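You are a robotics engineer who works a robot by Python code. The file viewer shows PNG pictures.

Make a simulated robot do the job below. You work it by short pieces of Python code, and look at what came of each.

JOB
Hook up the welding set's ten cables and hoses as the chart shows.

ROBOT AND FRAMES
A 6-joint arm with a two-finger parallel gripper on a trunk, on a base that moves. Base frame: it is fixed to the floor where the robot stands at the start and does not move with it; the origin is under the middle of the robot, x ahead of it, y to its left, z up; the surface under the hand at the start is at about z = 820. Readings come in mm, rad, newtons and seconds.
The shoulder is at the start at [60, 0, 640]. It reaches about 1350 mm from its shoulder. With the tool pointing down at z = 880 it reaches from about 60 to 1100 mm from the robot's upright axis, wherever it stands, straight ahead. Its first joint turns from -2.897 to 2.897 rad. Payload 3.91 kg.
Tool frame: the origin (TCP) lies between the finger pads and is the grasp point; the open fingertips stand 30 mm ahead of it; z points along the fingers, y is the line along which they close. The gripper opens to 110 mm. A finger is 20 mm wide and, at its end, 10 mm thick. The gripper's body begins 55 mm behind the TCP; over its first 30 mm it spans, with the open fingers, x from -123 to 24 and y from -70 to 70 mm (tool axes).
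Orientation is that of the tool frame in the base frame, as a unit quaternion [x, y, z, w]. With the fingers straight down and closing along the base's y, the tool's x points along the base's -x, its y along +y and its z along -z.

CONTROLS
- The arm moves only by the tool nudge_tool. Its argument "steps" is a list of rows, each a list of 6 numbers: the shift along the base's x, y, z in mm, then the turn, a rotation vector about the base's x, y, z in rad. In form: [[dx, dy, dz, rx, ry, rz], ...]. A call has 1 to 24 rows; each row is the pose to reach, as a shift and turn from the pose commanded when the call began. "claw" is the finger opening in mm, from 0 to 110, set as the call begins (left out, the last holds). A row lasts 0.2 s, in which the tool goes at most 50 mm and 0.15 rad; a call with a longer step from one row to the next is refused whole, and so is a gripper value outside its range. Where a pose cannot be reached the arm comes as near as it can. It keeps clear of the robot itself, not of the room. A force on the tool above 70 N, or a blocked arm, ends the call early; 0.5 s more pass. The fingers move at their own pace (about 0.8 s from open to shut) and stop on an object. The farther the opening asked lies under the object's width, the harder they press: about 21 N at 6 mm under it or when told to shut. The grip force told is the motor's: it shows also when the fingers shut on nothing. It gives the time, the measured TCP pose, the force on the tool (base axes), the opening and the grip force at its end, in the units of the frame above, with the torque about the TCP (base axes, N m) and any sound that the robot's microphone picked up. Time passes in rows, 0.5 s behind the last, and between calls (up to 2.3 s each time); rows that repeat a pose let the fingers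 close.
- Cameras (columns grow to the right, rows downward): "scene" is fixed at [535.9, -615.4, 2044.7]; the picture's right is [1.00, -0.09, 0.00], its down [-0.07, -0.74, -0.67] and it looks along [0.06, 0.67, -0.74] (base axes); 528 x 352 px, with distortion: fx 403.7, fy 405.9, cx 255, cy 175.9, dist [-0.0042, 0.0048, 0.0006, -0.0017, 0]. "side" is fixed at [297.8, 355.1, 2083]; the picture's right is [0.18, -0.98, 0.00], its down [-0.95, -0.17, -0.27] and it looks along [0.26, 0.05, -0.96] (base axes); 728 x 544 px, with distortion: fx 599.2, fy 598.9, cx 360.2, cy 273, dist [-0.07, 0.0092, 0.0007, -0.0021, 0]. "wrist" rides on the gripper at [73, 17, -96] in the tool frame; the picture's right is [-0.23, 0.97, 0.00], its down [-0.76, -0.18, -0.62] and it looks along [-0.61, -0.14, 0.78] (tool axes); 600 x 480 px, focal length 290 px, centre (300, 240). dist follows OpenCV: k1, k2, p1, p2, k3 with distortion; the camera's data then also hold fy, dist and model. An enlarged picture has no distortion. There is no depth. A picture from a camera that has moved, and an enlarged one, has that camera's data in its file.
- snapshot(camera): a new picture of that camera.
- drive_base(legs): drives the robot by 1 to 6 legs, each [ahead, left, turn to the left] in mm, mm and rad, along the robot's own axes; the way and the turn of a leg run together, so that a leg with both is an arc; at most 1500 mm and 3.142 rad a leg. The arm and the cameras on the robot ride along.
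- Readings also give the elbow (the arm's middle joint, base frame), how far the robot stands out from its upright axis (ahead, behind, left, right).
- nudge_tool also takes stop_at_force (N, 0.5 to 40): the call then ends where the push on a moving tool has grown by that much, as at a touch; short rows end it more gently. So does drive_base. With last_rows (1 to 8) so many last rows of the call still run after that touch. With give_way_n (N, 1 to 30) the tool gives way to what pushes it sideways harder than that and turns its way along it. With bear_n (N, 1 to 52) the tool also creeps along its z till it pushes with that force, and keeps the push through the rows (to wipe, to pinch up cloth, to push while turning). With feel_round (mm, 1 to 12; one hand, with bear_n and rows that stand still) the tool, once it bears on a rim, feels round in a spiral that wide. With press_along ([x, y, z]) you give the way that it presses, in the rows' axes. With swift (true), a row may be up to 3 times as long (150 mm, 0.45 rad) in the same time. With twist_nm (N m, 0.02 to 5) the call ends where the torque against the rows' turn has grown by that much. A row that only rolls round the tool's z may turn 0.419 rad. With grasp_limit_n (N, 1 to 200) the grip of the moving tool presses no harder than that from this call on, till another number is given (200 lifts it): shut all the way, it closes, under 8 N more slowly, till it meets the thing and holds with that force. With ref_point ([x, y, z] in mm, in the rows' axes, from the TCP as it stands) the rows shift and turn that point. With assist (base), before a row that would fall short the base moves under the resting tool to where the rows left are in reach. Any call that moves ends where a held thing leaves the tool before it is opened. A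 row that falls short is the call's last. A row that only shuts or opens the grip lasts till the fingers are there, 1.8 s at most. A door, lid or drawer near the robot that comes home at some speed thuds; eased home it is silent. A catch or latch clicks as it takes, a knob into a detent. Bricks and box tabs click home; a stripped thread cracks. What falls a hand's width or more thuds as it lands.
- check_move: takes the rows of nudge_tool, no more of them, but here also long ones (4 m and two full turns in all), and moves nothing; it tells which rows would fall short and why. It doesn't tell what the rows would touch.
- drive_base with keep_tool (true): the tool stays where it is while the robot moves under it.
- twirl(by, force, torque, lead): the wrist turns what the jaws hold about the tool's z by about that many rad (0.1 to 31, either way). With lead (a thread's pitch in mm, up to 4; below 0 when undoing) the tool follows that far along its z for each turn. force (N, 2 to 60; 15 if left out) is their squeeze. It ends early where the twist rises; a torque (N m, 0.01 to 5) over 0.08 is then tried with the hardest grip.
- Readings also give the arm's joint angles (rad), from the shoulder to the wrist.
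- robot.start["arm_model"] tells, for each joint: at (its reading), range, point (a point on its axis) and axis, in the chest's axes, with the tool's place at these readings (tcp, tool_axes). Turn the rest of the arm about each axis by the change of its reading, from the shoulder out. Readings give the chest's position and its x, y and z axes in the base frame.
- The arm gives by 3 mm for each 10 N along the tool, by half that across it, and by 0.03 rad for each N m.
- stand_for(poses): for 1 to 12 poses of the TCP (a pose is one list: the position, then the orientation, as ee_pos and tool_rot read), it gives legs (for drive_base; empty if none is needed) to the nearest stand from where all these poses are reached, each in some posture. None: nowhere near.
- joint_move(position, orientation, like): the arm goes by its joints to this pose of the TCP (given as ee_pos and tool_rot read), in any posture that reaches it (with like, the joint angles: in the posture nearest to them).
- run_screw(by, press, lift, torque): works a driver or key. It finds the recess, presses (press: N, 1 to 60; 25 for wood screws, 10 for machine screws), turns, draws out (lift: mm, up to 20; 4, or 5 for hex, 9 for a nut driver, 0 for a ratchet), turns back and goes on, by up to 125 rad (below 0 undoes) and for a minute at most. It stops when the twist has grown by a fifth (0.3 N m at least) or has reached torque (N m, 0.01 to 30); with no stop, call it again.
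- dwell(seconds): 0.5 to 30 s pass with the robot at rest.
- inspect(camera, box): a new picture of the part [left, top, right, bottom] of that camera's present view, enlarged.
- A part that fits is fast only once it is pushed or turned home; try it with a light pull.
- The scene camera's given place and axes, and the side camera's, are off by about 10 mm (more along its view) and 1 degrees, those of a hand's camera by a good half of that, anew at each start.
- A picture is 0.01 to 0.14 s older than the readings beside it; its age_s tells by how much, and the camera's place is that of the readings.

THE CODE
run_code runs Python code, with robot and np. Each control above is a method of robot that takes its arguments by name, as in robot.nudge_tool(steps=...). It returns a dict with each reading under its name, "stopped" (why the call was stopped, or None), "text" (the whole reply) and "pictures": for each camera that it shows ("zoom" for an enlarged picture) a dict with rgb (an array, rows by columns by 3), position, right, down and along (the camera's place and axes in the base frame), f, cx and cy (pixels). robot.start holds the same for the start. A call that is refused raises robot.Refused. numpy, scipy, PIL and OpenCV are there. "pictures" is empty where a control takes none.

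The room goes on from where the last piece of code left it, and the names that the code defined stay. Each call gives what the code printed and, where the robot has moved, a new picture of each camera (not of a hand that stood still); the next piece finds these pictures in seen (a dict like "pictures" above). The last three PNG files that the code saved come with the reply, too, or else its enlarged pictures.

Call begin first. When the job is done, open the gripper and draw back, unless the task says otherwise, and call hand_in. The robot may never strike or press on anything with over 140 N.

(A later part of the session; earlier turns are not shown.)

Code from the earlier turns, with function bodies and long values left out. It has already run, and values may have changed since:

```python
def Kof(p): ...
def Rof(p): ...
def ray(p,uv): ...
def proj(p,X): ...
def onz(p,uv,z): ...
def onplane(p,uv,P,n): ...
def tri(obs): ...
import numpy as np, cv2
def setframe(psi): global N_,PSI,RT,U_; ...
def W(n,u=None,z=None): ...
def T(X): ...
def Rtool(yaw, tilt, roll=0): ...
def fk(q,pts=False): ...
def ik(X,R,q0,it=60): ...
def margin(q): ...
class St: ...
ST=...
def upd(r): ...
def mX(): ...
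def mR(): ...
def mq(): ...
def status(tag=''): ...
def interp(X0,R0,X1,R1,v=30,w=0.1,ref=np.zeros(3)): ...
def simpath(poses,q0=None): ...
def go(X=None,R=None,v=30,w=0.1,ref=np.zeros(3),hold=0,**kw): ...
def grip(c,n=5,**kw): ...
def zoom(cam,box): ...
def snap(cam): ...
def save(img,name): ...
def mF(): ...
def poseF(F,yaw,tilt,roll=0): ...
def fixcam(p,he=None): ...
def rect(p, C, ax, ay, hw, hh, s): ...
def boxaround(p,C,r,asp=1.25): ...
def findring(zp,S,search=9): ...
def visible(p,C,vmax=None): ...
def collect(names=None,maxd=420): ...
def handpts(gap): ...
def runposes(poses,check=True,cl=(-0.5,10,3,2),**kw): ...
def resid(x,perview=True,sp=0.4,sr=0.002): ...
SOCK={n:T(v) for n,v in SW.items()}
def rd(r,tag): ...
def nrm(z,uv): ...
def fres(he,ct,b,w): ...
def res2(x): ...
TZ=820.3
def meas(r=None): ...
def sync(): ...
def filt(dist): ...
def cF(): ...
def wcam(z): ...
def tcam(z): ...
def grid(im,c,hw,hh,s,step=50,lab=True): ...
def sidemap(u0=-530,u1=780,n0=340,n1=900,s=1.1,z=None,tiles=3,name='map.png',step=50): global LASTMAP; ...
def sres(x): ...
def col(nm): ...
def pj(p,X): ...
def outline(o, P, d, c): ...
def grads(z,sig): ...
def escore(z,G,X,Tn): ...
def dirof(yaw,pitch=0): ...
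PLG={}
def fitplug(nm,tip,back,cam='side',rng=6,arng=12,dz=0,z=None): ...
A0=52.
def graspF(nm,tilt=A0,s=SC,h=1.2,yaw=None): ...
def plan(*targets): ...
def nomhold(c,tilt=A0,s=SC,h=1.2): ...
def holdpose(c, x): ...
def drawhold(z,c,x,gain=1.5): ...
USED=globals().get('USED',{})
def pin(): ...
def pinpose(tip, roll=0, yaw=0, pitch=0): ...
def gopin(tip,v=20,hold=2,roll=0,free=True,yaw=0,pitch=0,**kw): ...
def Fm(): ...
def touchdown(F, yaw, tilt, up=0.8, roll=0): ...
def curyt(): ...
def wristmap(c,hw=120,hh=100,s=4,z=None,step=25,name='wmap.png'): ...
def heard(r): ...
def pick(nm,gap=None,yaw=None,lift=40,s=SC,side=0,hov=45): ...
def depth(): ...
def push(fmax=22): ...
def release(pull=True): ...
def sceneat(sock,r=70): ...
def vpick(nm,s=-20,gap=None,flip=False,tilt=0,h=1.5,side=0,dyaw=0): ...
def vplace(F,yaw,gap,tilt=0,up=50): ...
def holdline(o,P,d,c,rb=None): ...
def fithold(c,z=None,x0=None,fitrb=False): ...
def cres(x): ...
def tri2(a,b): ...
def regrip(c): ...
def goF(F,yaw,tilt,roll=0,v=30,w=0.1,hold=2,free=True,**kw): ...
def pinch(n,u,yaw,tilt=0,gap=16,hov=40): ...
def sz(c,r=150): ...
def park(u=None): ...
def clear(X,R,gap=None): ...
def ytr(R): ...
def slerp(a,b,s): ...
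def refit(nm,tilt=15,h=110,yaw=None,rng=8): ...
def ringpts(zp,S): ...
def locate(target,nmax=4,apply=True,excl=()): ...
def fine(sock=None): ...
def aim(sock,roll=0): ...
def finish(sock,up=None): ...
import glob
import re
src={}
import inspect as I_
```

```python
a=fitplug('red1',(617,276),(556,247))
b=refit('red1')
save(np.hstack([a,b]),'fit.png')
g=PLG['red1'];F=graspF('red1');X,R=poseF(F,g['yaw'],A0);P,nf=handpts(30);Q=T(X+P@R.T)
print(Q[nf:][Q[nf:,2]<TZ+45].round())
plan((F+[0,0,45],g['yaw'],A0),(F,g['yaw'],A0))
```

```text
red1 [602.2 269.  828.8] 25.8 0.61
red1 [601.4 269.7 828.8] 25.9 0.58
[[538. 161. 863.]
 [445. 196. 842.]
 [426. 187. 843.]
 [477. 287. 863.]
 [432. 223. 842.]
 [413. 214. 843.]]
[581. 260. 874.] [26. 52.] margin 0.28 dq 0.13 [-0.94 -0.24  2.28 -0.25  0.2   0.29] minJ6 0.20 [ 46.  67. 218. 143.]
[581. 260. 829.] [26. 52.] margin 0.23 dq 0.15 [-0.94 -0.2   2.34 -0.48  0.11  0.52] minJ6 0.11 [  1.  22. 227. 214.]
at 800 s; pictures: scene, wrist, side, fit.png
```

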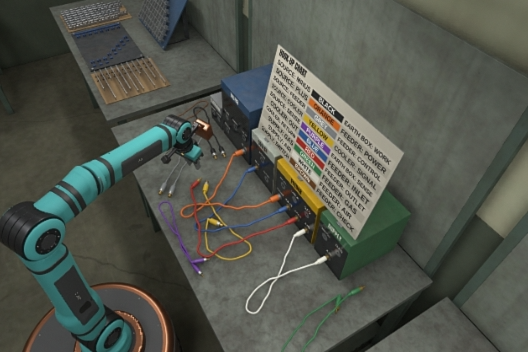

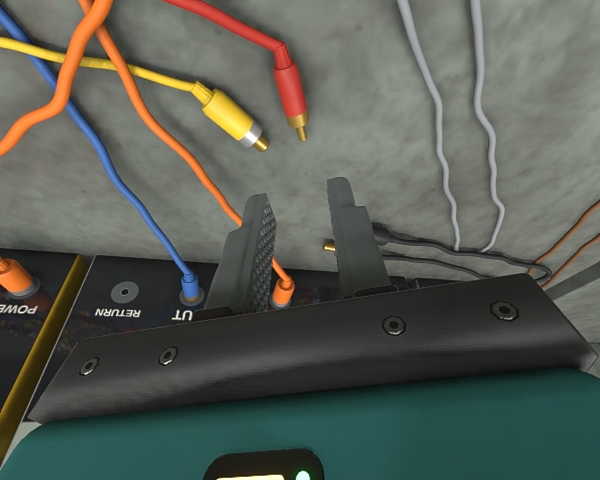

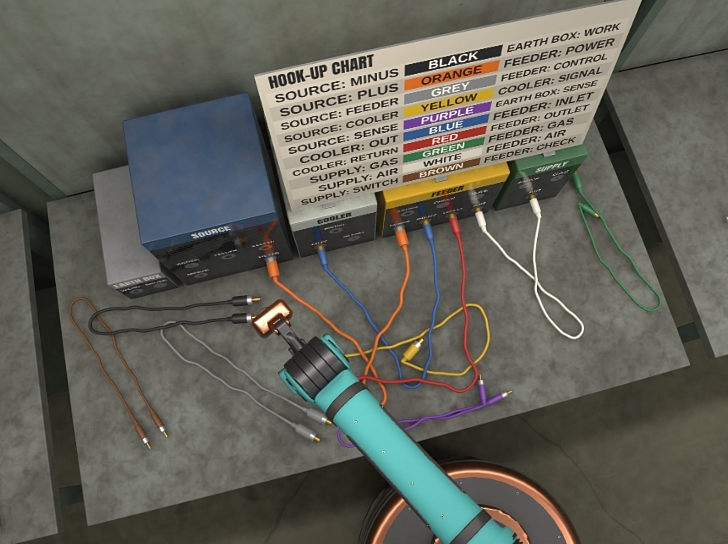

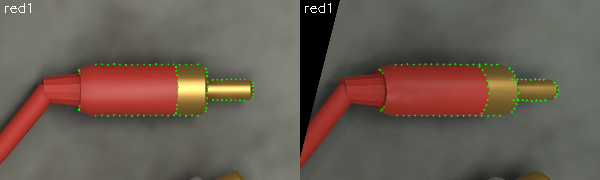

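```python
a=pick('red1',gap=28,lift=30)
if a is not None: save(a,'hold.png')
plan(([600,250,930],20,A0),([700,130,930],0,A0),([770,109,890],0,A0))
```

```text
touch True corner height -0.1 [0.6 1.6 0.8]
gripped t 807.4 T [560.9 248.4 847.3] err [ 2.1 -1.  -0.4] [0.05 0.1  0.16] F [0.5 1.2 0.6] M [0.02 0.   0.02] gap 15.2 20.7 q [-0.94 -0.2   2.34 -0.47  0.11  0.51] 
hold red [0.35 0.11 0.06 0.1  0.  ] rb 6.95 score 0.70
[600 250 930] [20. 52.] margin 0.30 dq 0.07 [-0.94 -0.25  2.18 -0.41  0.33  0.5 ] minJ6 0.22 [ 55.  75. 212. 198.]
[700 130 930] [ 0. 52.] margin 0.39 dq 0.06 [-0.75 -0.15  2.09 -0.7   0.4   0.86] minJ6 0.34 [102. 123. 118. 110.]
[770 109 890] [ 0. 52.] margin 0.49 dq 0.04 [-0.67 -0.02  2.04 -0.72  0.3   0.86] minJ6 0.30 [62. 83. 48. 40.]
at 808 s; pictures: scene, wrist, side, hold.png
```

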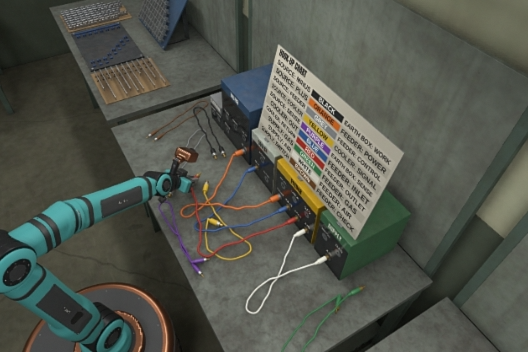

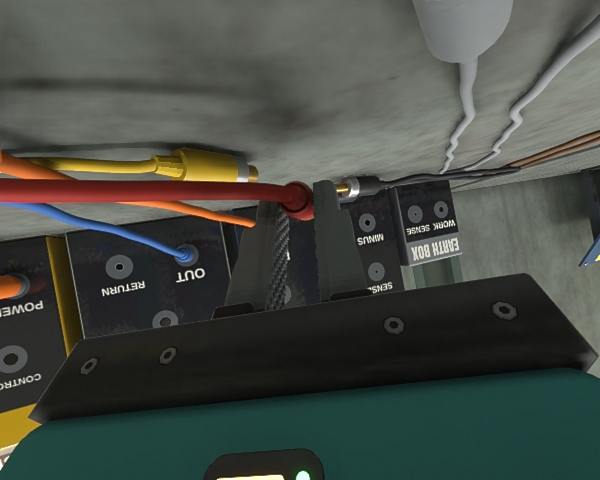

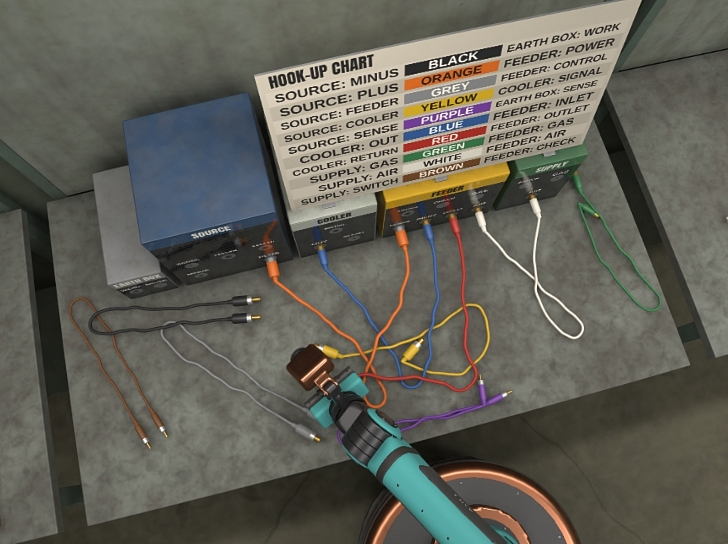

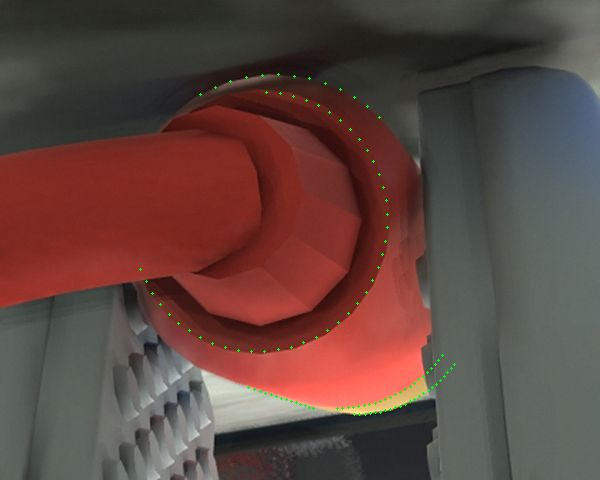

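```python
goF([590,250,950],20,A0,v=25,hold=0)
goF([670,180,960],5,A0,v=25,hold=0)
goF([735,112,930],0,A0,v=25,hold=2)
status()
save(sz([640,80,850],260),'look.png')
```

```text
t 813.0 T [712.2 112.1 948.2] err [ 0.2  0.  -0.1] [-0.06 -0.1   0.09] F [0.1 0.3 0.2] M [ 0.01  0.01 -0.01] gap 15.2 20.9 q [-0.69 -0.1   2.05 -0.63  0.37  0.76]
at 813 s; pictures: scene, wrist, side, look.png
```

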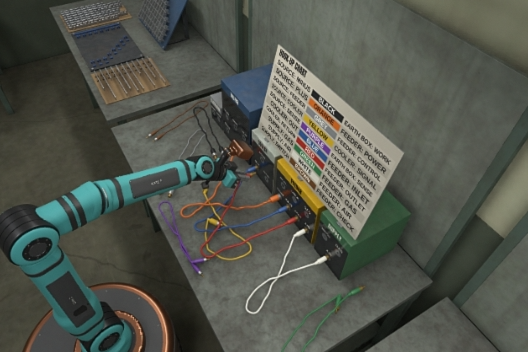

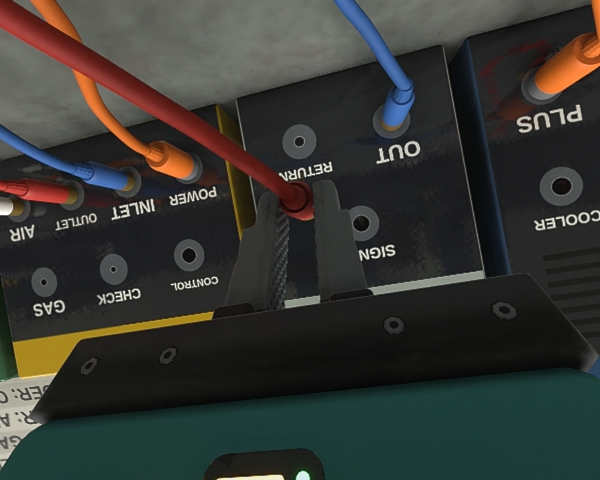

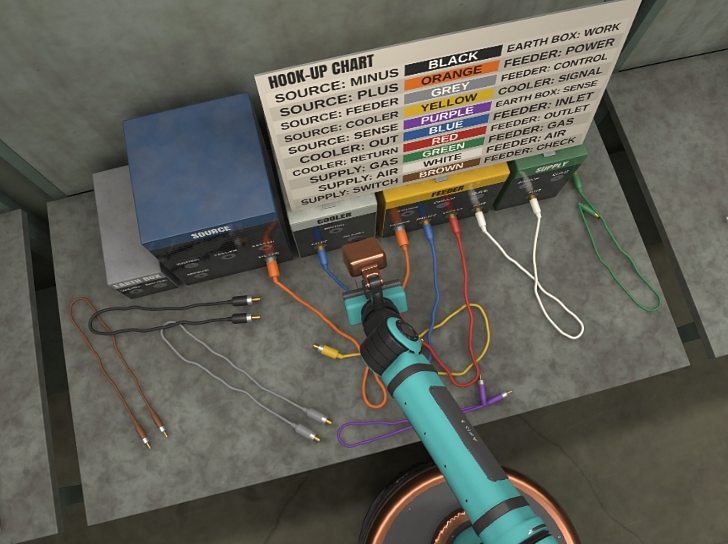

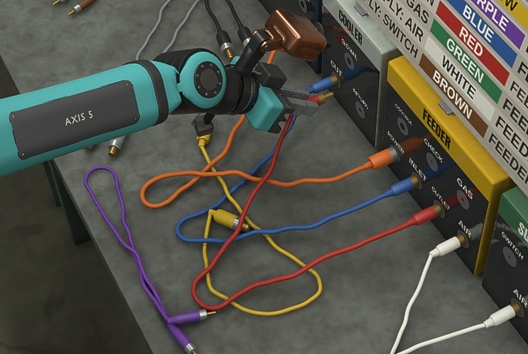

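```python
ok=finish('cRETURN');print(ok,USED)
```

```text
hold red [ 0.34  0.16  0.03 -0.04  0.  ] rb 6.95 score 0.76
hold red [ 0.33  0.15  0.03 -0.06  0.  ] rb 6.95 score 0.74
locate [ 0.98 -0.73  0.39 -0.24] {'cRETURN': (30, 38), 'cOUT': (78, 92), 'fPOWER': (53, 66), 'fINLET': (50, 54)}
pin [-4.14 -0.51  0.16]
locate [-0.07  0.4  -0.18 -0.6 ] {'cRETURN': (26, 33), 'cOUT': (74, 89), 'fPOWER': (51, 64), 'fINLET': (47, 61)}
pin [-4.07  0.3  -0.15]
first [ 4.1 -0.8 -1.1] [-3.   0.4  1.3] None
  cmd 13.0 [10.3  0.8 -0.6] [-8.  -0.1  1.9] -0.03 []
  cmd 15.0 [10.4  1.7 -1.2] [-11.2   0.4   1.6] 0.11 []
  cmd 17.0 [13.5  0.5 -2.8] [-11.    0.    1.4] 0.1 ['heard: snap']
  cmd 19.0 [15.4  1.1 -0.9] [-10.1   0.5   2.2] 0.15 []
  cmd 21.0 [15.6  1.2 -0.7] [-14.1   0.2   1.3] 0.16 []
  cmd 23.0 [15.6  0.9 -0.9] [-20.8   0.3   1.1] 0.3 []
snap True
pull 3 [15.4  1.  -0.8] [6.6 0.1 0.3] []
released t 832.1 T [767.  109.4 917.9] err [-0.8  0.3 -1. ] [0.12 0.27 0.15] F [-0.5 -0.3 -0.5] M [0.   0.01 0.  ] gap 29.6 0.0 q [-0.66  0.    2.   -0.64  0.31  0.76] 
True {'fINLET': 'blue', 'cOUT': 'blue', 'fPOWER': 'orange', 'sPLUS': 'orange', 'fAIR': 'white', 'uAIR': 'white', 'fOUTLET': 'red', 'cRETURN': 'red'}
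at 834 s; pictures: scene, wrist, side, hold.png, look.png
```

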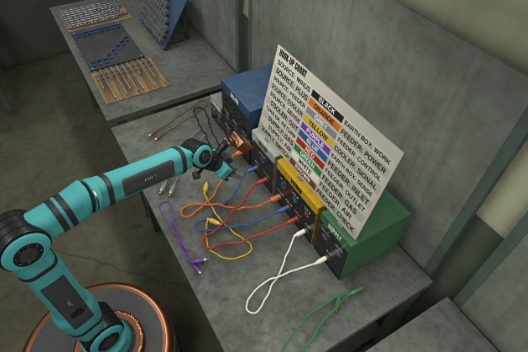

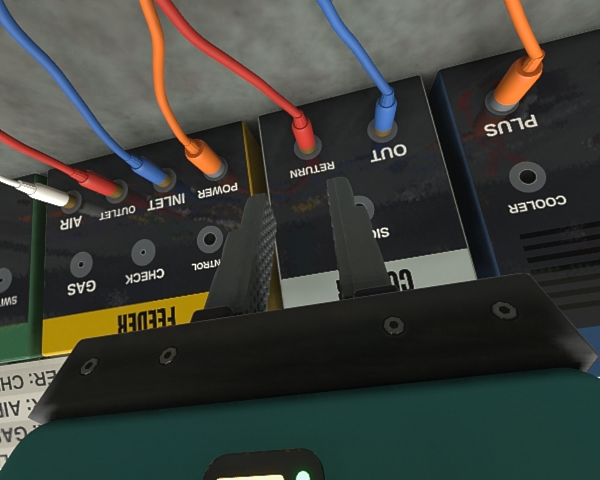

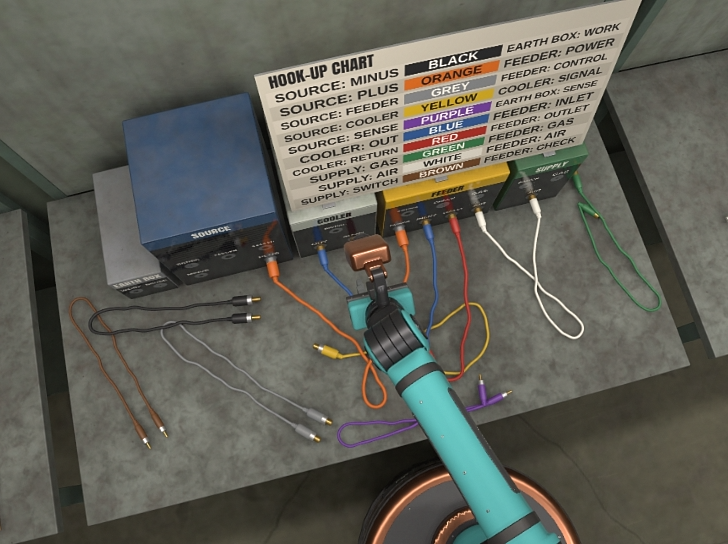

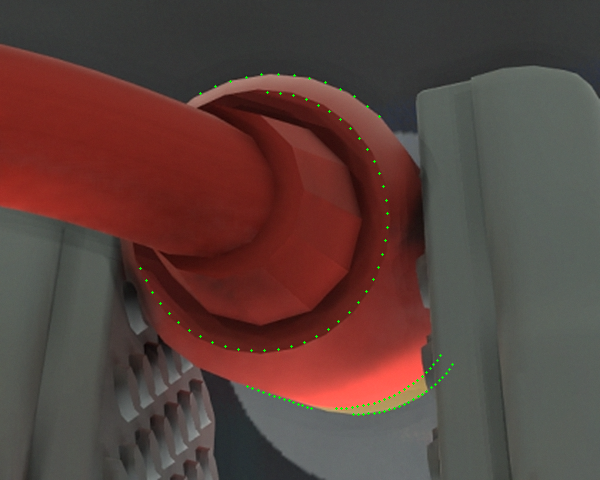

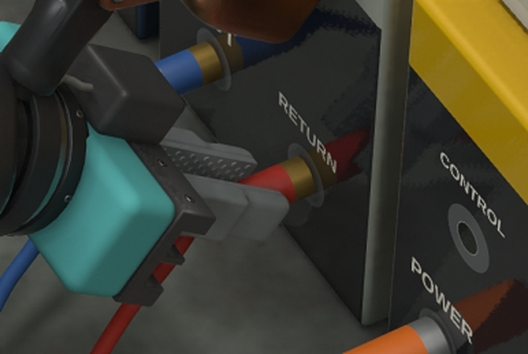

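```python
m=sidemap(-540,-200,480,940,s=2.2,tiles=1,step=25)
save(sz([780,-420,830],130),'look.png')
a=fitplug('green1',(885,-428),(820,-425));save(a,'fit.png')
```

```text
green1 [ 870.6 -427.8  828.3] -3.2 0.34
at 834 s; pictures: map.png, look.png, fit.png
```

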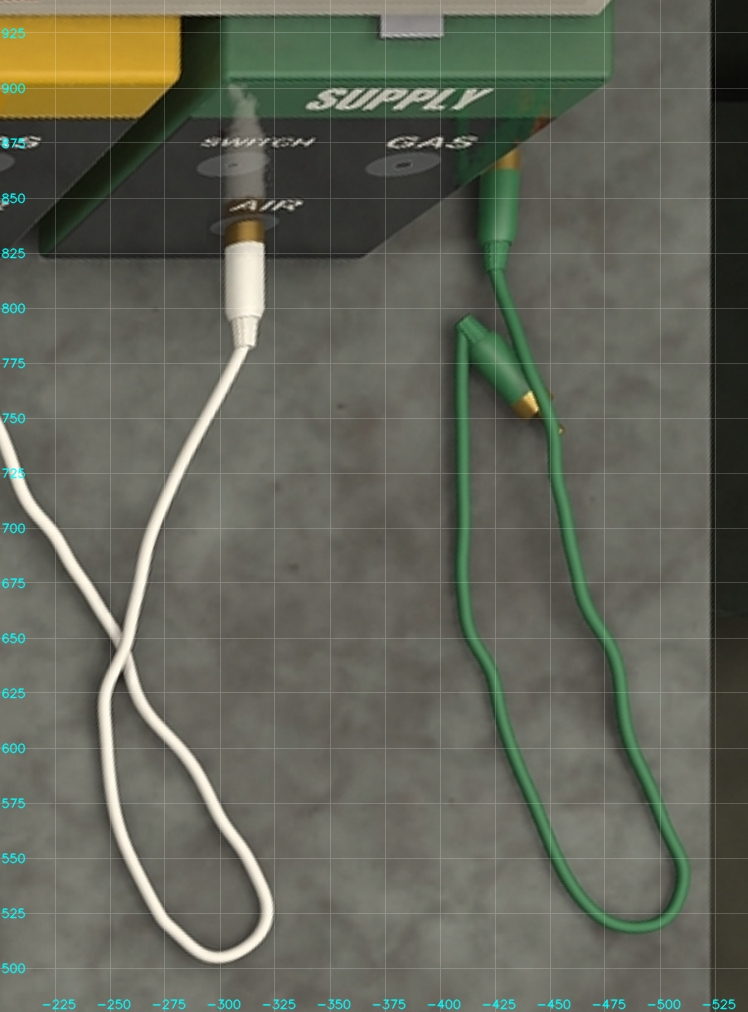

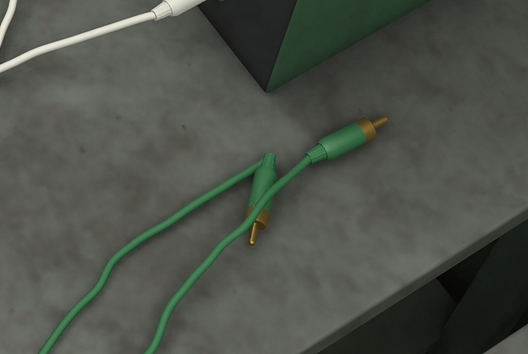

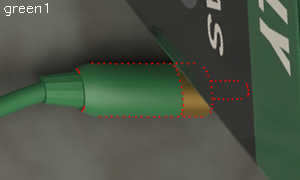

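```python
plan(([650,0,1030],0,40),([680,-430,1000],-3,35),([790,-435,930],-3,35))
F=graspF('green1');plan((F+[0,0,45],-3,A0),(F,-3,A0))
goF([650,0,1030],0,40,v=40,hold=0)
goF([680,-435,1000],-3,35,v=45,hold=0)
goF([770,-435,920],-3,35,v=30,hold=3)
a=fitplug('green1',(885,-428),(820,-425),cam='wrist',rng=8,arng=16);save(a,'fit.png')
```

```text
[ 650    0 1030] [ 0 40] margin 0.62 dq 0.07 [-0.48 -0.25  1.94 -0.05  0.76  0.08] minJ6 0.69 [156. 206. 126. 117.]
[ 680 -430 1000] [-3 35] margin 0.63 dq 0.09 [ 0.26  0.06  1.66  0.43  0.95 -0.8 ] minJ6 0.76 [174. 236. 136. 120.]
[ 790 -435  930] [-3 35] margin 0.92 dq 0.03 [ 0.17  0.23  1.58  0.41  0.84 -0.74] minJ6 0.84 [104. 166. 286.  59.]
[ 848. -426.  874.] [-3. 52.] margin 0.60 dq 0.10 [ 0.15  0.27  1.71  0.94  0.51 -1.21] minJ6 0.44 [ 46.  67. -24. -34.]
[ 848. -426.  829.] [-3. 52.] margin 0.80 dq 0.07 [ 0.15  0.3   1.76  1.06  0.47 -1.35] minJ6 0.47 [  1.  22. 230.  24.]
green1 [ 871.2 -428.1  828.3] -3.5 0.43
at 840 s; pictures: scene, wrist, side, fit.png
```

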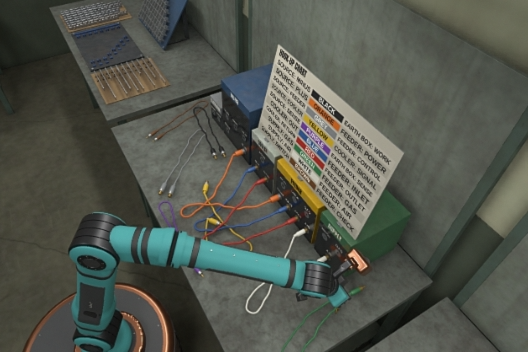

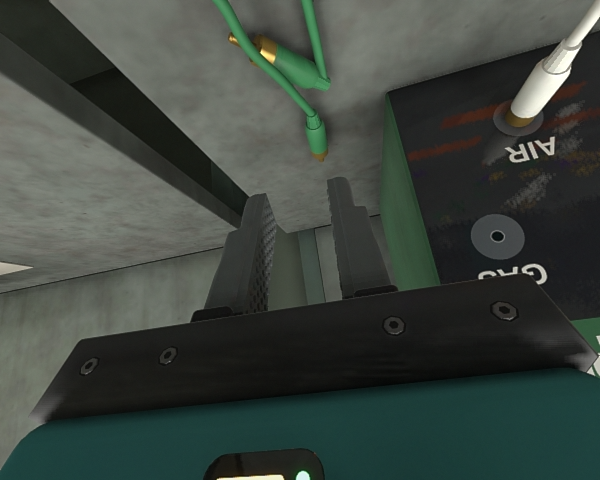

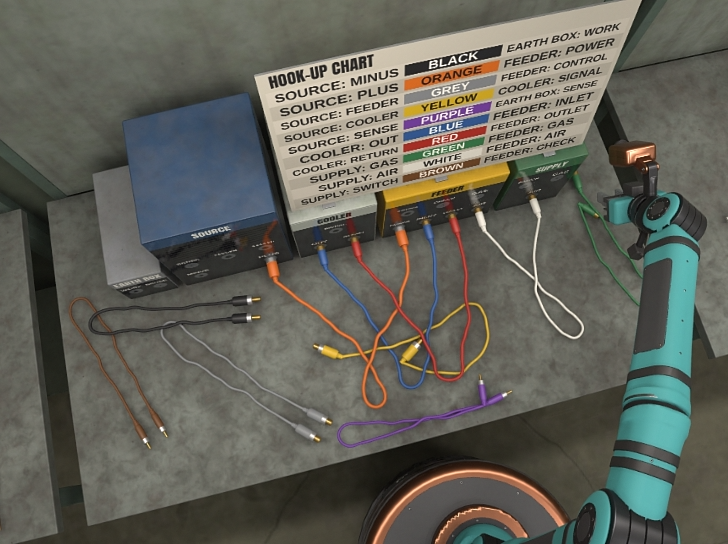

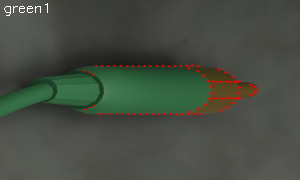

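```python
a=pick('green1',gap=28,lift=25)
if a is not None: save(a,'hold.png')
```

```text
touch True corner height 1.3 [ 1.5 -0.1  1.1]
gripped t 846.5 T [ 823.2 -424.1  847.6] err [-2.3  0.9 -1.5] [-0.    0.   -0.25] F [0.1 0.1 0.1] M [-0.   -0.01 -0.02] gap 14.6 20.8 q [ 0.15  0.29  1.77  1.06  0.46 -1.34] 
hold green [ 0.26  0.16 -0.01  0.06  0.  ] rb 6.46 score 0.44
at 848 s; pictures: scene, wrist, side, hold.png
```

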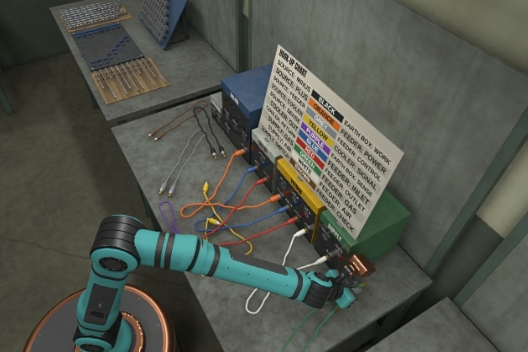

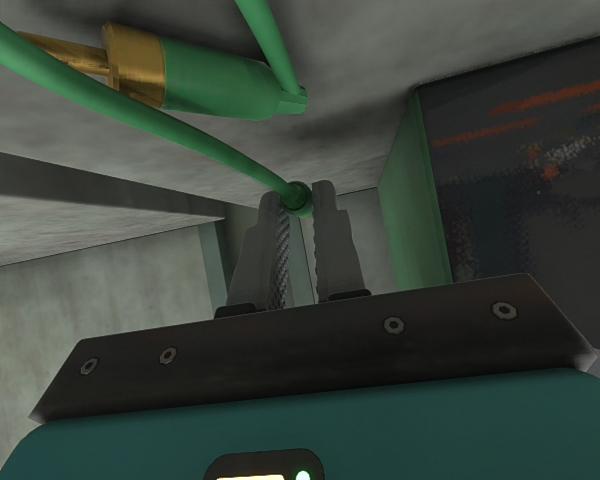

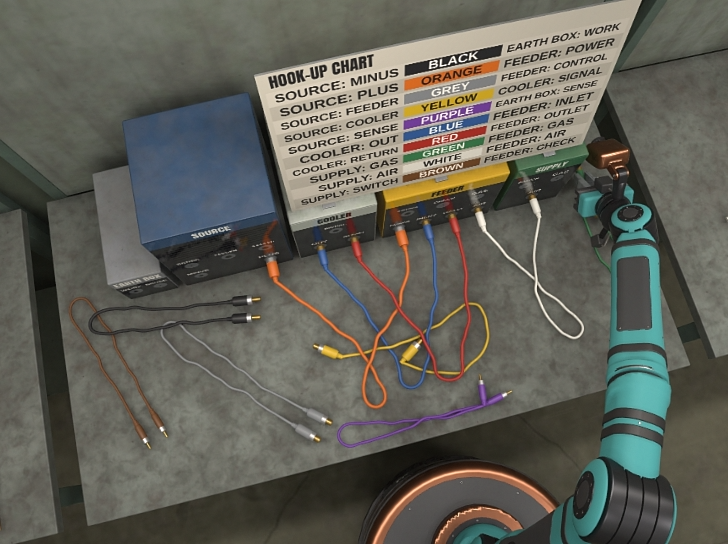

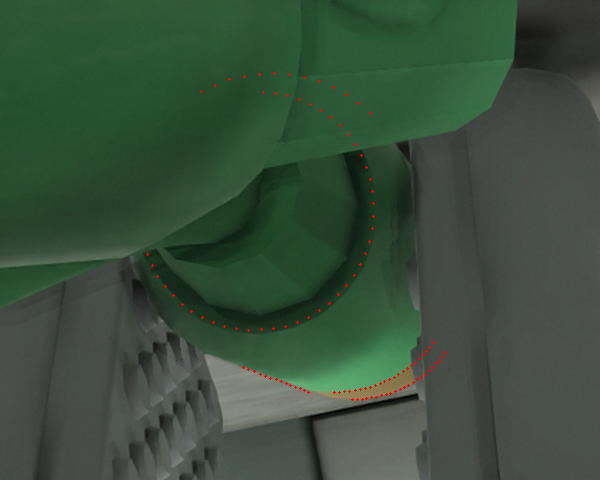

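```python
goF([825,-430,930],0,A0,v=20,hold=0)
goF([765,-430,955],0,A0,v=20,hold=0)
a=sz([720,-390,850],190)
goF([765,-329,955],0,A0,v=20,hold=2)
status();save(np.hstack([a,sz([720,-390,850],190)]),'look.png')
save(fithold('green',x0=ST.hold),'hold.png')
```

```text
t 852.6 T [ 741.1 -329.4  972.1] err [-0.1 -0.1 -0.4] [-0.09  0.25 -0.19] F [-0.6 -0.3  0.1] M [-0.01 -0.01  0.04] gap 14.6 21.6 q [ 0.1   0.04  1.85  0.81  0.57 -1.07] 
hold green [ 0.12  0.26  0.05 -0.16  0.  ] rb 6.44 score 0.67
at 853 s; pictures: scene, wrist, side, look.png, hold.png
```

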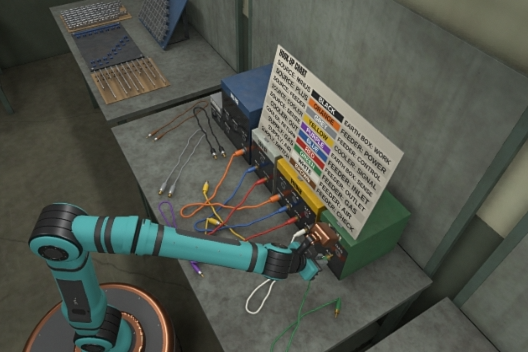

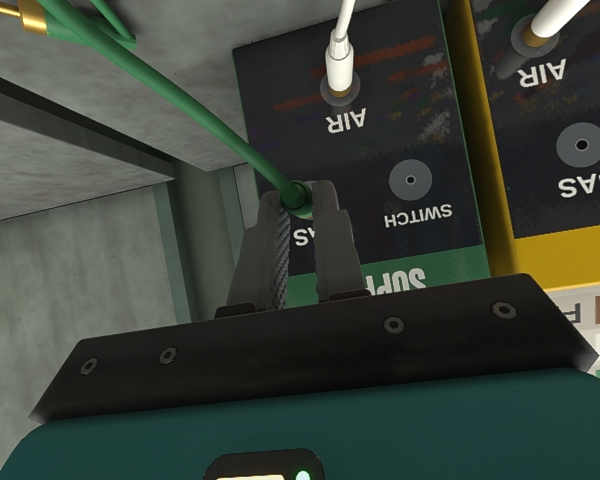

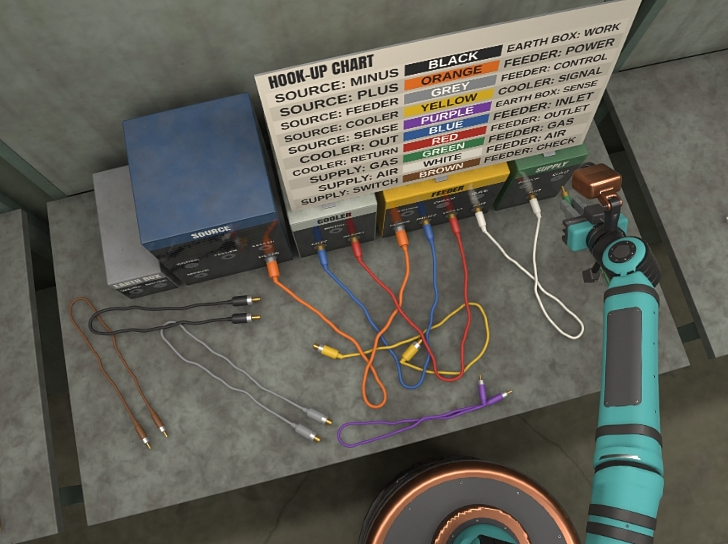

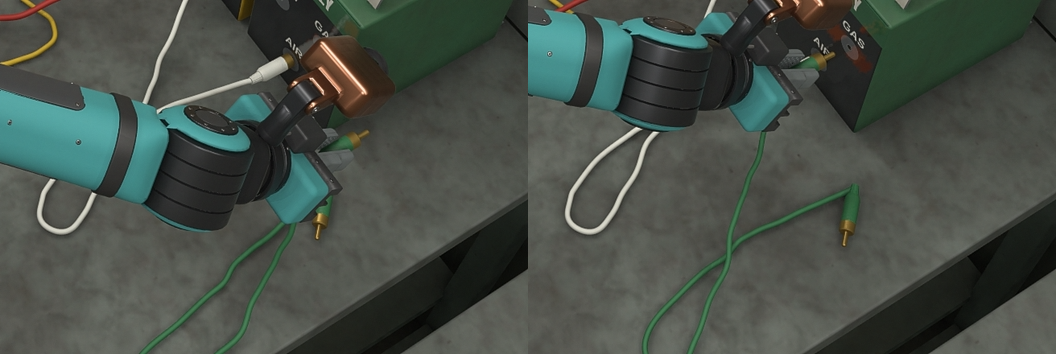

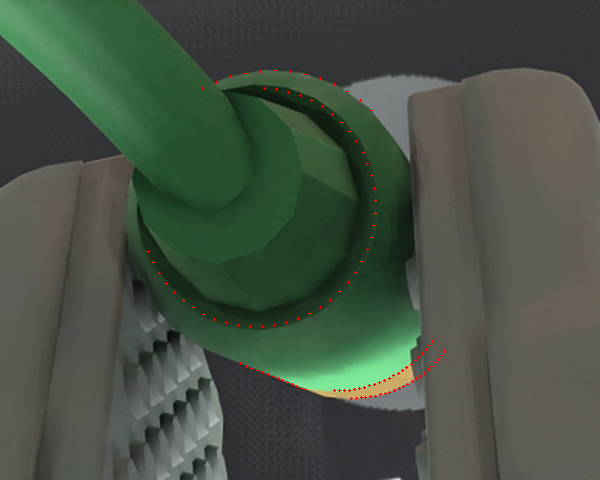

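```python
ok=finish('uGAS');print(ok)
```

```text
hold green [ 0.12  0.28  0.04 -0.14  0.  ] rb 6.45 score 0.66
hold green [ 0.12  0.24  0.05 -0.13  0.  ] rb 6.43 score 0.64
locate [-0.14 -0.57 -0.5   0.58] {'uGAS': (24, 27), 'uSWITCH': (108, 120), 'uAIR': (76, 80), 'fAIR': (67, 86)}
pin [-5.68 -0.26 -1.07]
locate [-0.09 -0.23  0.17 -2.38] {'uGAS': (25, 33), 'uSWITCH': (118, 120), 'uAIR': (64, 83), 'fAIR': (63, 84)}
pin [-4.09 -0.28 -0.05]
first [ 2.3  0.  -0.6] [-2.9  0.6 -0.9] None
  cmd 11.0 [ 9.4  1.  -0.1] [-6.9  0.2  1.1] 0.04 []
  cmd 13.0 [ 8.   0.4 -0.4] [-9.4  0.8  1.2] 0.11 []
  cmd 15.0 [ 9.6  0.1 -0.6] [-13.4   1.7   0.1] 0.25 []
  cmd 17.0 [14.4 -0.1 -1.1] [-10.2   1.4   0.4] 0.16 ['heard: snap']
  cmd 19.0 [12.7  0.2 -0.7] [-13.2   2.9  -0.8] 0.24 []
  cmd 21.0 [12.8  0.2 -0.8] [-19.1   3.4  -0.7] 0.32 []
snap True
pull 2 [12.7 -0.6  0.3] [3.7 0.3 1.8] []
released t 870.3 T [ 766.2 -329.6  993.4] err [-2.3 -0.3 -1.4] [-0.18 -0.02  0.08] F [0.2 0.7 0. ] M [-0.01  0.   -0.02] gap 28.6 0.2 q [ 0.08  0.07  1.78  0.76  0.59 -1.  ] 
True
at 872 s; pictures: scene, wrist, side, hold.png, look.png
```

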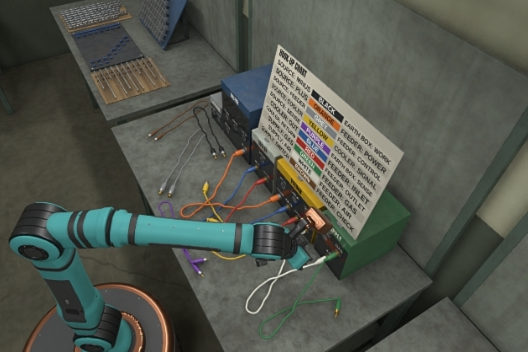

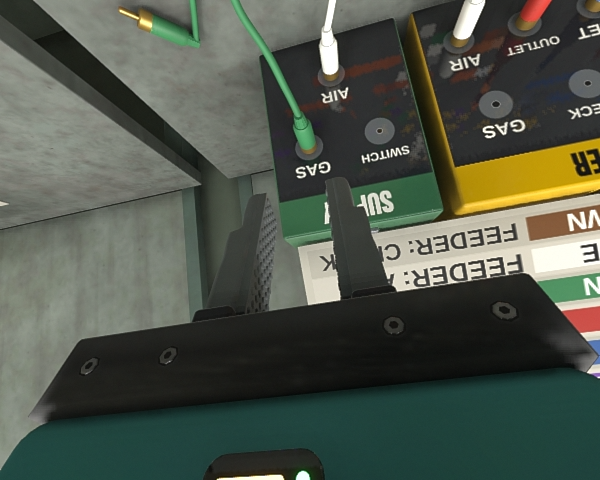

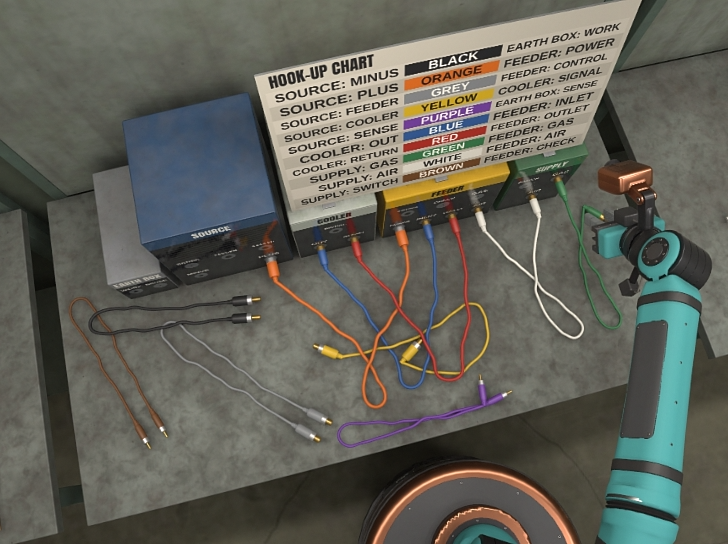

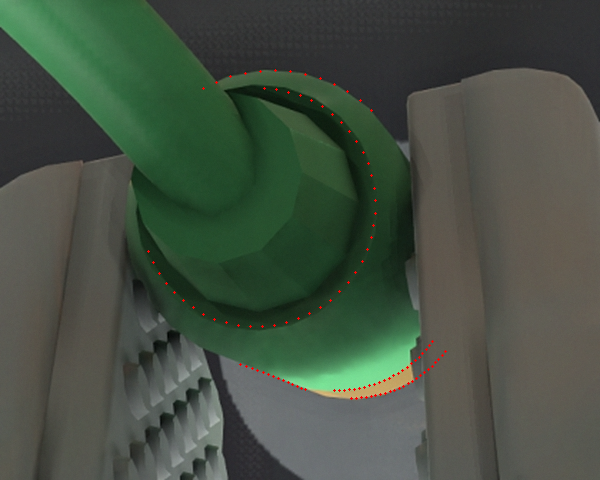

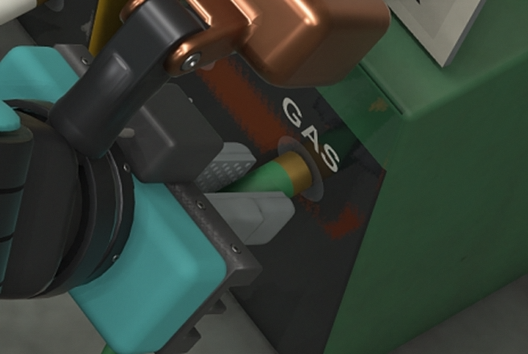

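```python
goF([720,-440,960],-10,20,v=25,hold=3)
wristmap((760,-430),90,80,4)
a=fitplug('green2',(745,-460),(790,-410),cam='wrist',rng=12,arng=20);save(a,'fit.png')
g=PLG['green2'];F=g['P']-20*T(dirof(g['yaw']));F[2]=TZ+4
plan(([740,-450,960],-60,0),(F+[0,0,80],g['yaw'],-15),(F,g['yaw'],-15),([775,-450,845],-70,-15),([812,-438,845],-5,-15))
```

```text
green2 [ 744.7 -455.7  828.3] -137.7 0.47
[ 740 -450  960] [-60   0] margin 0.48 dq 0.11 [0.13 0.37 1.25 0.   1.52 0.49] minJ6 1.14 [135. 211. 314.  65.]
[ 760. -442.  904.] [-138.  -15.] margin 0.48 dq 0.09 [0.18 0.37 1.37 0.26 1.35 1.75] minJ6 1.35 [ 81. 126. 302.  38.]
[ 760. -442.  824.] [-138.  -15.] margin 0.70 dq 0.04 [0.18 0.39 1.48 0.27 1.22 1.71] minJ6 1.22 [  1.  46. 302. 263.]
[ 775 -450  845] [-70 -15] margin 0.41 dq 0.09 [0.15 0.53 1.23 0.16 1.59 0.63] minJ6 1.25 [  3.  48. 275. 222.]
[ 812 -438  845] [ -5 -15] margin 0.32 dq 0.09 [ 0.05  0.6   1.12 -0.1   1.67 -0.38] minJ6 1.61 [ 22.  67. 252. -51.]
at 874 s; pictures: scene, wrist, side, wmap.png, fit.png
```

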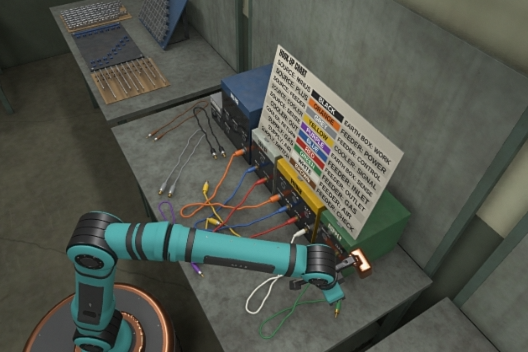

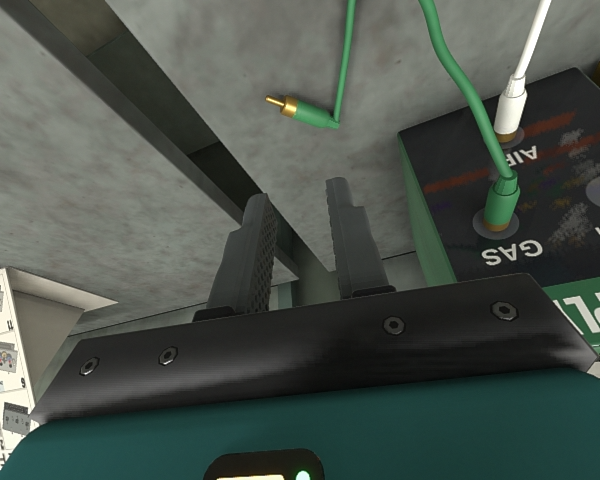

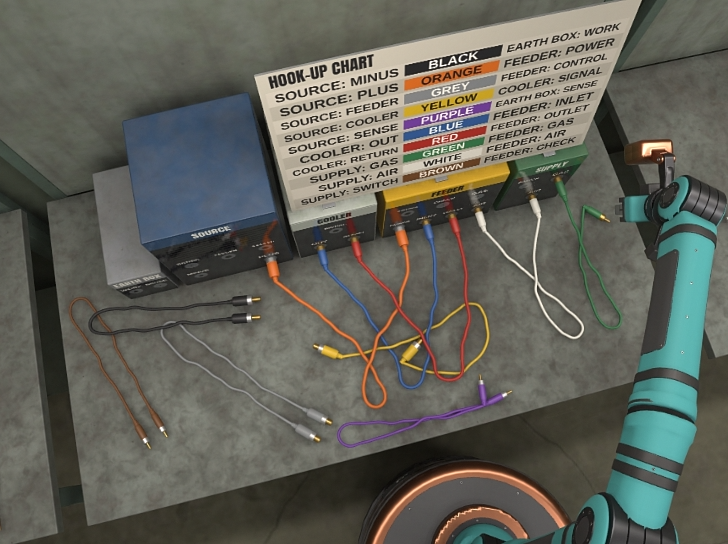

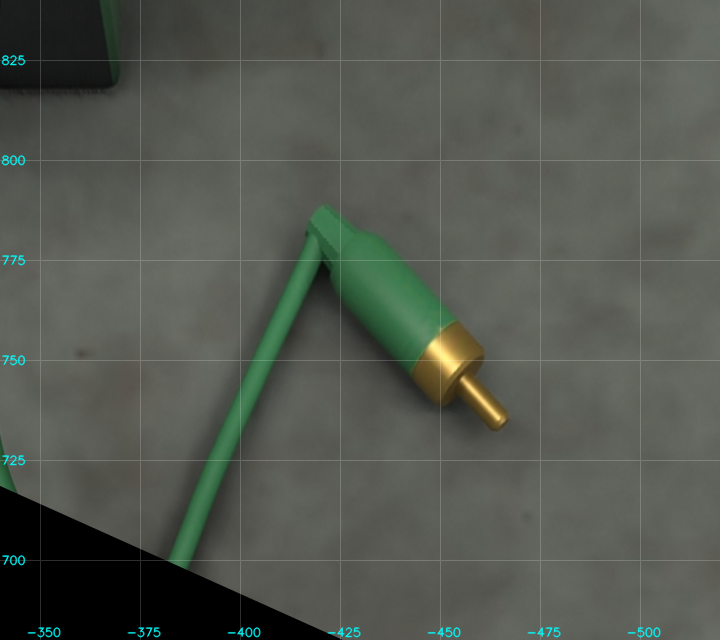

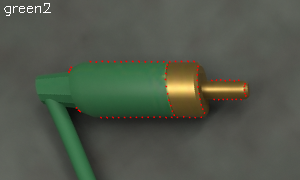

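```python
goF([740,-455,960],-60,0,v=25,hold=0)
goF([755,-448,930],-120,-12,v=25,hold=0)
y=vpick('green2',s=-20,gap=26,tilt=-12)
if y is not False:
    goF(cF()+[0,0,14],y,-12,v=8,hold=0)
    for yy,pv in((-100,(780,-432)),(-60,(775,-445)),(-30,(772,-452)),(-2,(772,-456))):
        F=np.r_[np.array(pv)+30*T(dirof(yy))[:2],TZ+18];goF(F,yy,-12,v=12,hold=0)
    vplace(F,-2,26,tilt=-12,up=60)
    goF([750,-455,930],-2,20,v=25,hold=3)
    wristmap((790,-445),90,80,4)
```

```text
gripped t 884.3 T [ 754.7 -446.6  853.2] err [-0.2 -0.1 -0. ] [0.26 0.18 0.28] F [0.7 1.  0.4] M [-0.02  0.01 -0.01] gap 14.7 20.6 q [0.17 0.38 1.48 0.22 1.24 1.74]
at 898 s; pictures: scene, wrist, side, wmap.png
```

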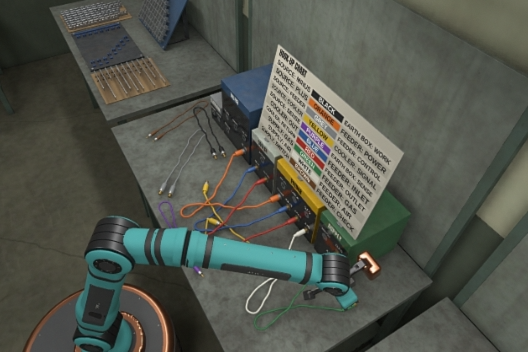

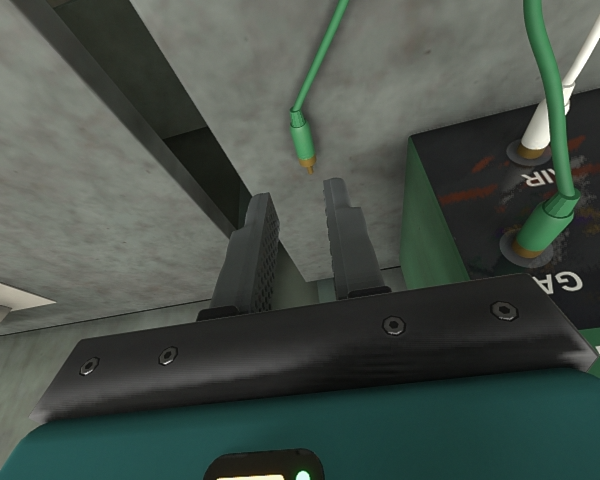

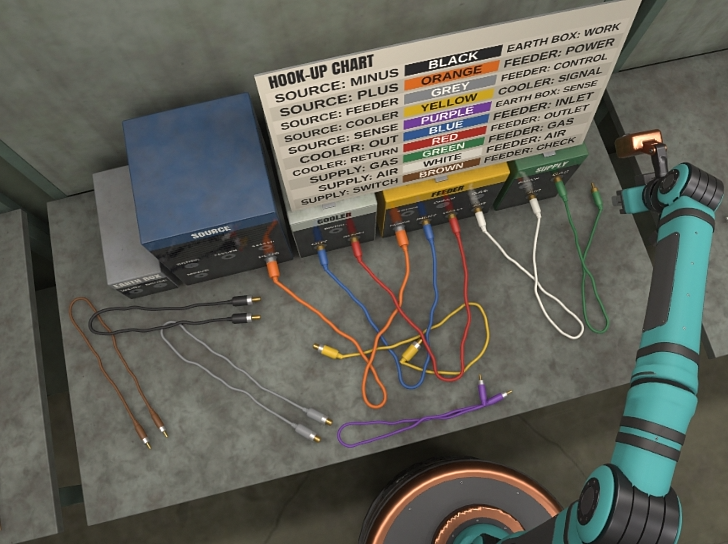

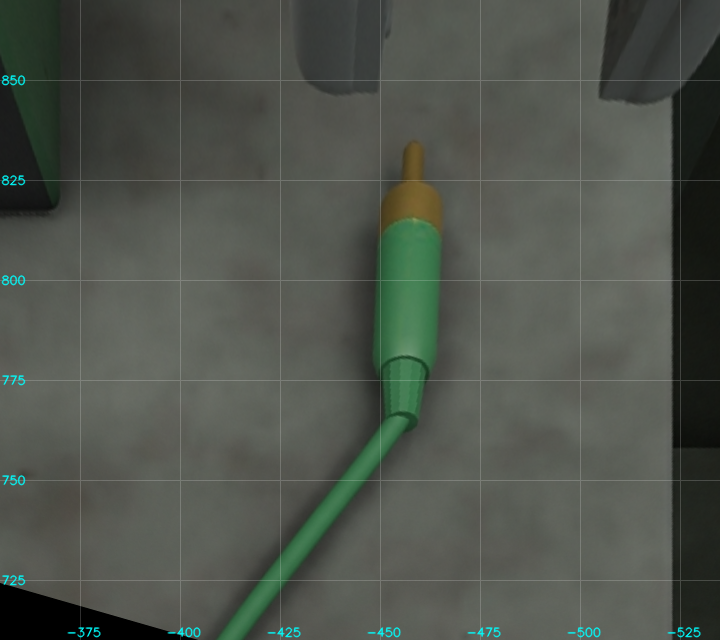

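```python
a=fitplug('green2',(835,-458),(770,-456),cam='wrist',rng=6,arng=8)
b=pick('green2',gap=28,lift=25)
if b is not None: save(b,'hold.png')
plan(([740,-455,960],0,A0),([690,-440,1010],0,A0),([680,-300,1020],0,A0),([700,-170,1000],0,A0),([765,-154,955],0,A0))
```

```text
green2 [ 817.9 -457.8  828.3] -2.6 0.47
touch True corner height 0.1 [ 0.6 -0.4  1.8]
gripped t 905.0 T [ 771.5 -454.8  847.4] err [ 0.1  0.7 -0.4] [0.16 0.23 0.05] F [ 0.2 -0.8 -0.8] M [ 0.01  0.01 -0.03] gap 14.6 20.6 q [ 0.23  0.25  1.83  1.11  0.52 -1.45] 
hold green [ 0.22 -0.19  0.36 -0.08  0.  ] rb 6.36 score 0.46
[ 740 -455  960] [ 0. 52.] margin 0.78 dq 0.04 [ 0.29  0.13  1.74  0.89  0.72 -1.24] minJ6 0.58 [ 47.  68. 294. 286.]
[ 690 -440 1010] [ 0. 52.] margin 0.81 dq 0.03 [ 0.32  0.04  1.76  0.85  0.79 -1.19] minJ6 0.74 [148. 169. 356. 169.]
[ 680 -300 1020] [ 0. 52.] margin 0.66 dq 0.05 [ 0.14 -0.12  1.9   0.73  0.67 -0.98] minJ6 0.67 [184. 205. 132. 152.]
[ 700 -170 1000] [ 0. 52.] margin 0.57 dq 0.08 [-0.12 -0.18  1.99  0.52  0.5  -0.65] minJ6 0.50 [172. 193. 118. 140.]
[ 765 -154  955] [ 0. 52.] margin 0.58 dq 0.04 [-0.18 -0.06  1.97  0.51  0.39 -0.63] minJ6 0.39 [127. 148.  53.  45.]
at 906 s; pictures: scene, wrist, side, hold.png
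```

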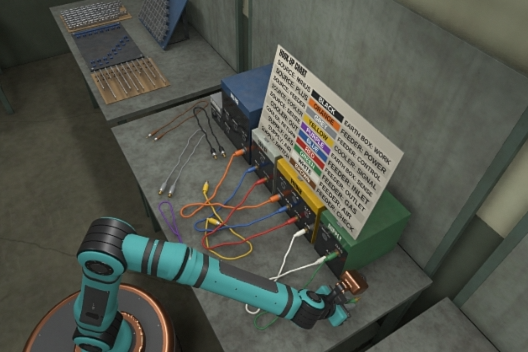

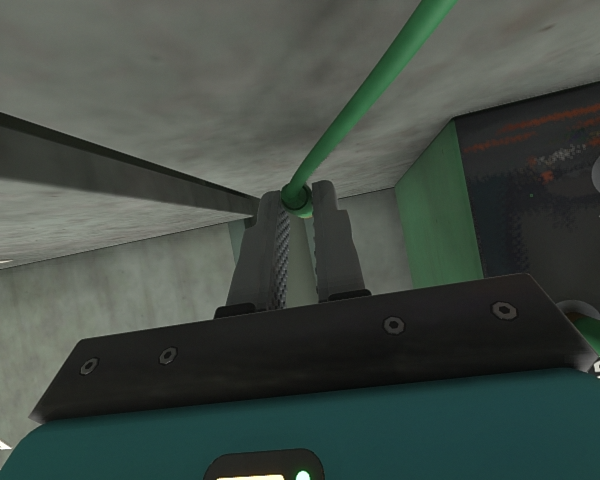

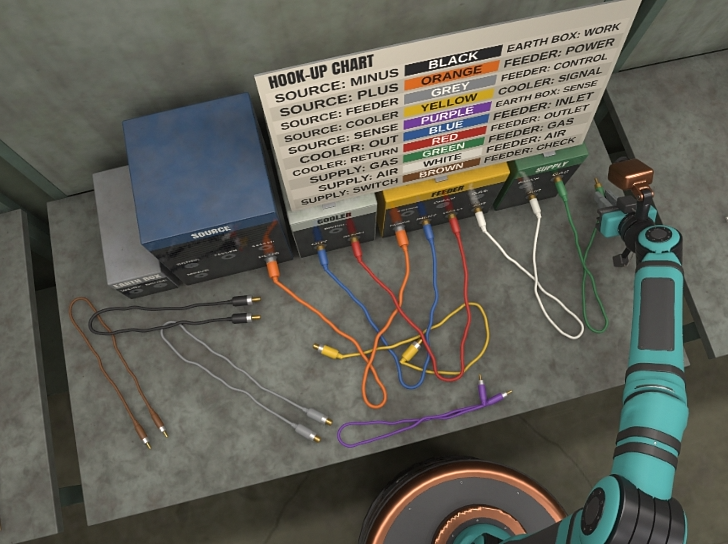

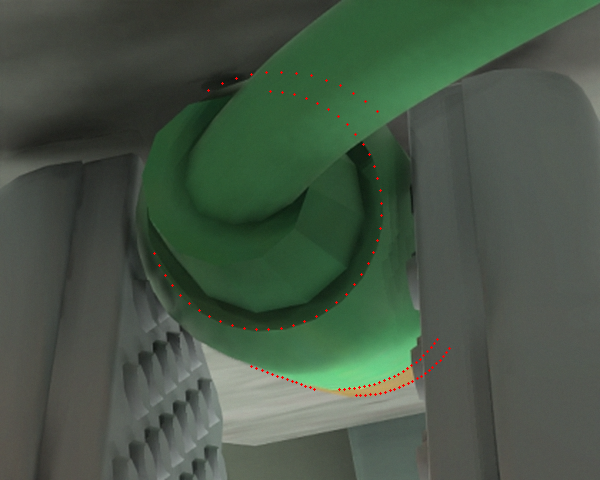

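```python
ims=[]
for F in ([760,-460,940],[700,-445,1005],[690,-330,1015],[710,-220,1000],[755,-154,960]):
    r=goF(F,0,A0,v=20,hold=2);print(F,Fm().round(1));ims.append(sz([650,-320,870],200))
    if r['stopped'] or np.linalg.norm(Fm())>3: break
save(np.vstack([np.hstack(ims[1:3]),np.hstack(ims[-2:])]),'look.png')
```

```text
[760, -460, 940] [-0.3  0.1 -0.4]
[700, -445, 1005] [-0.5  0.6 -0.2]
[690, -330, 1015] [ 0.3  1.  -0.5]
[710, -220, 1000] [-0.2  1.  -0.7]
[755, -154, 960] [ 0.6  0.5 -0.6]
at 914 s; pictures: scene, wrist, side, look.png
```

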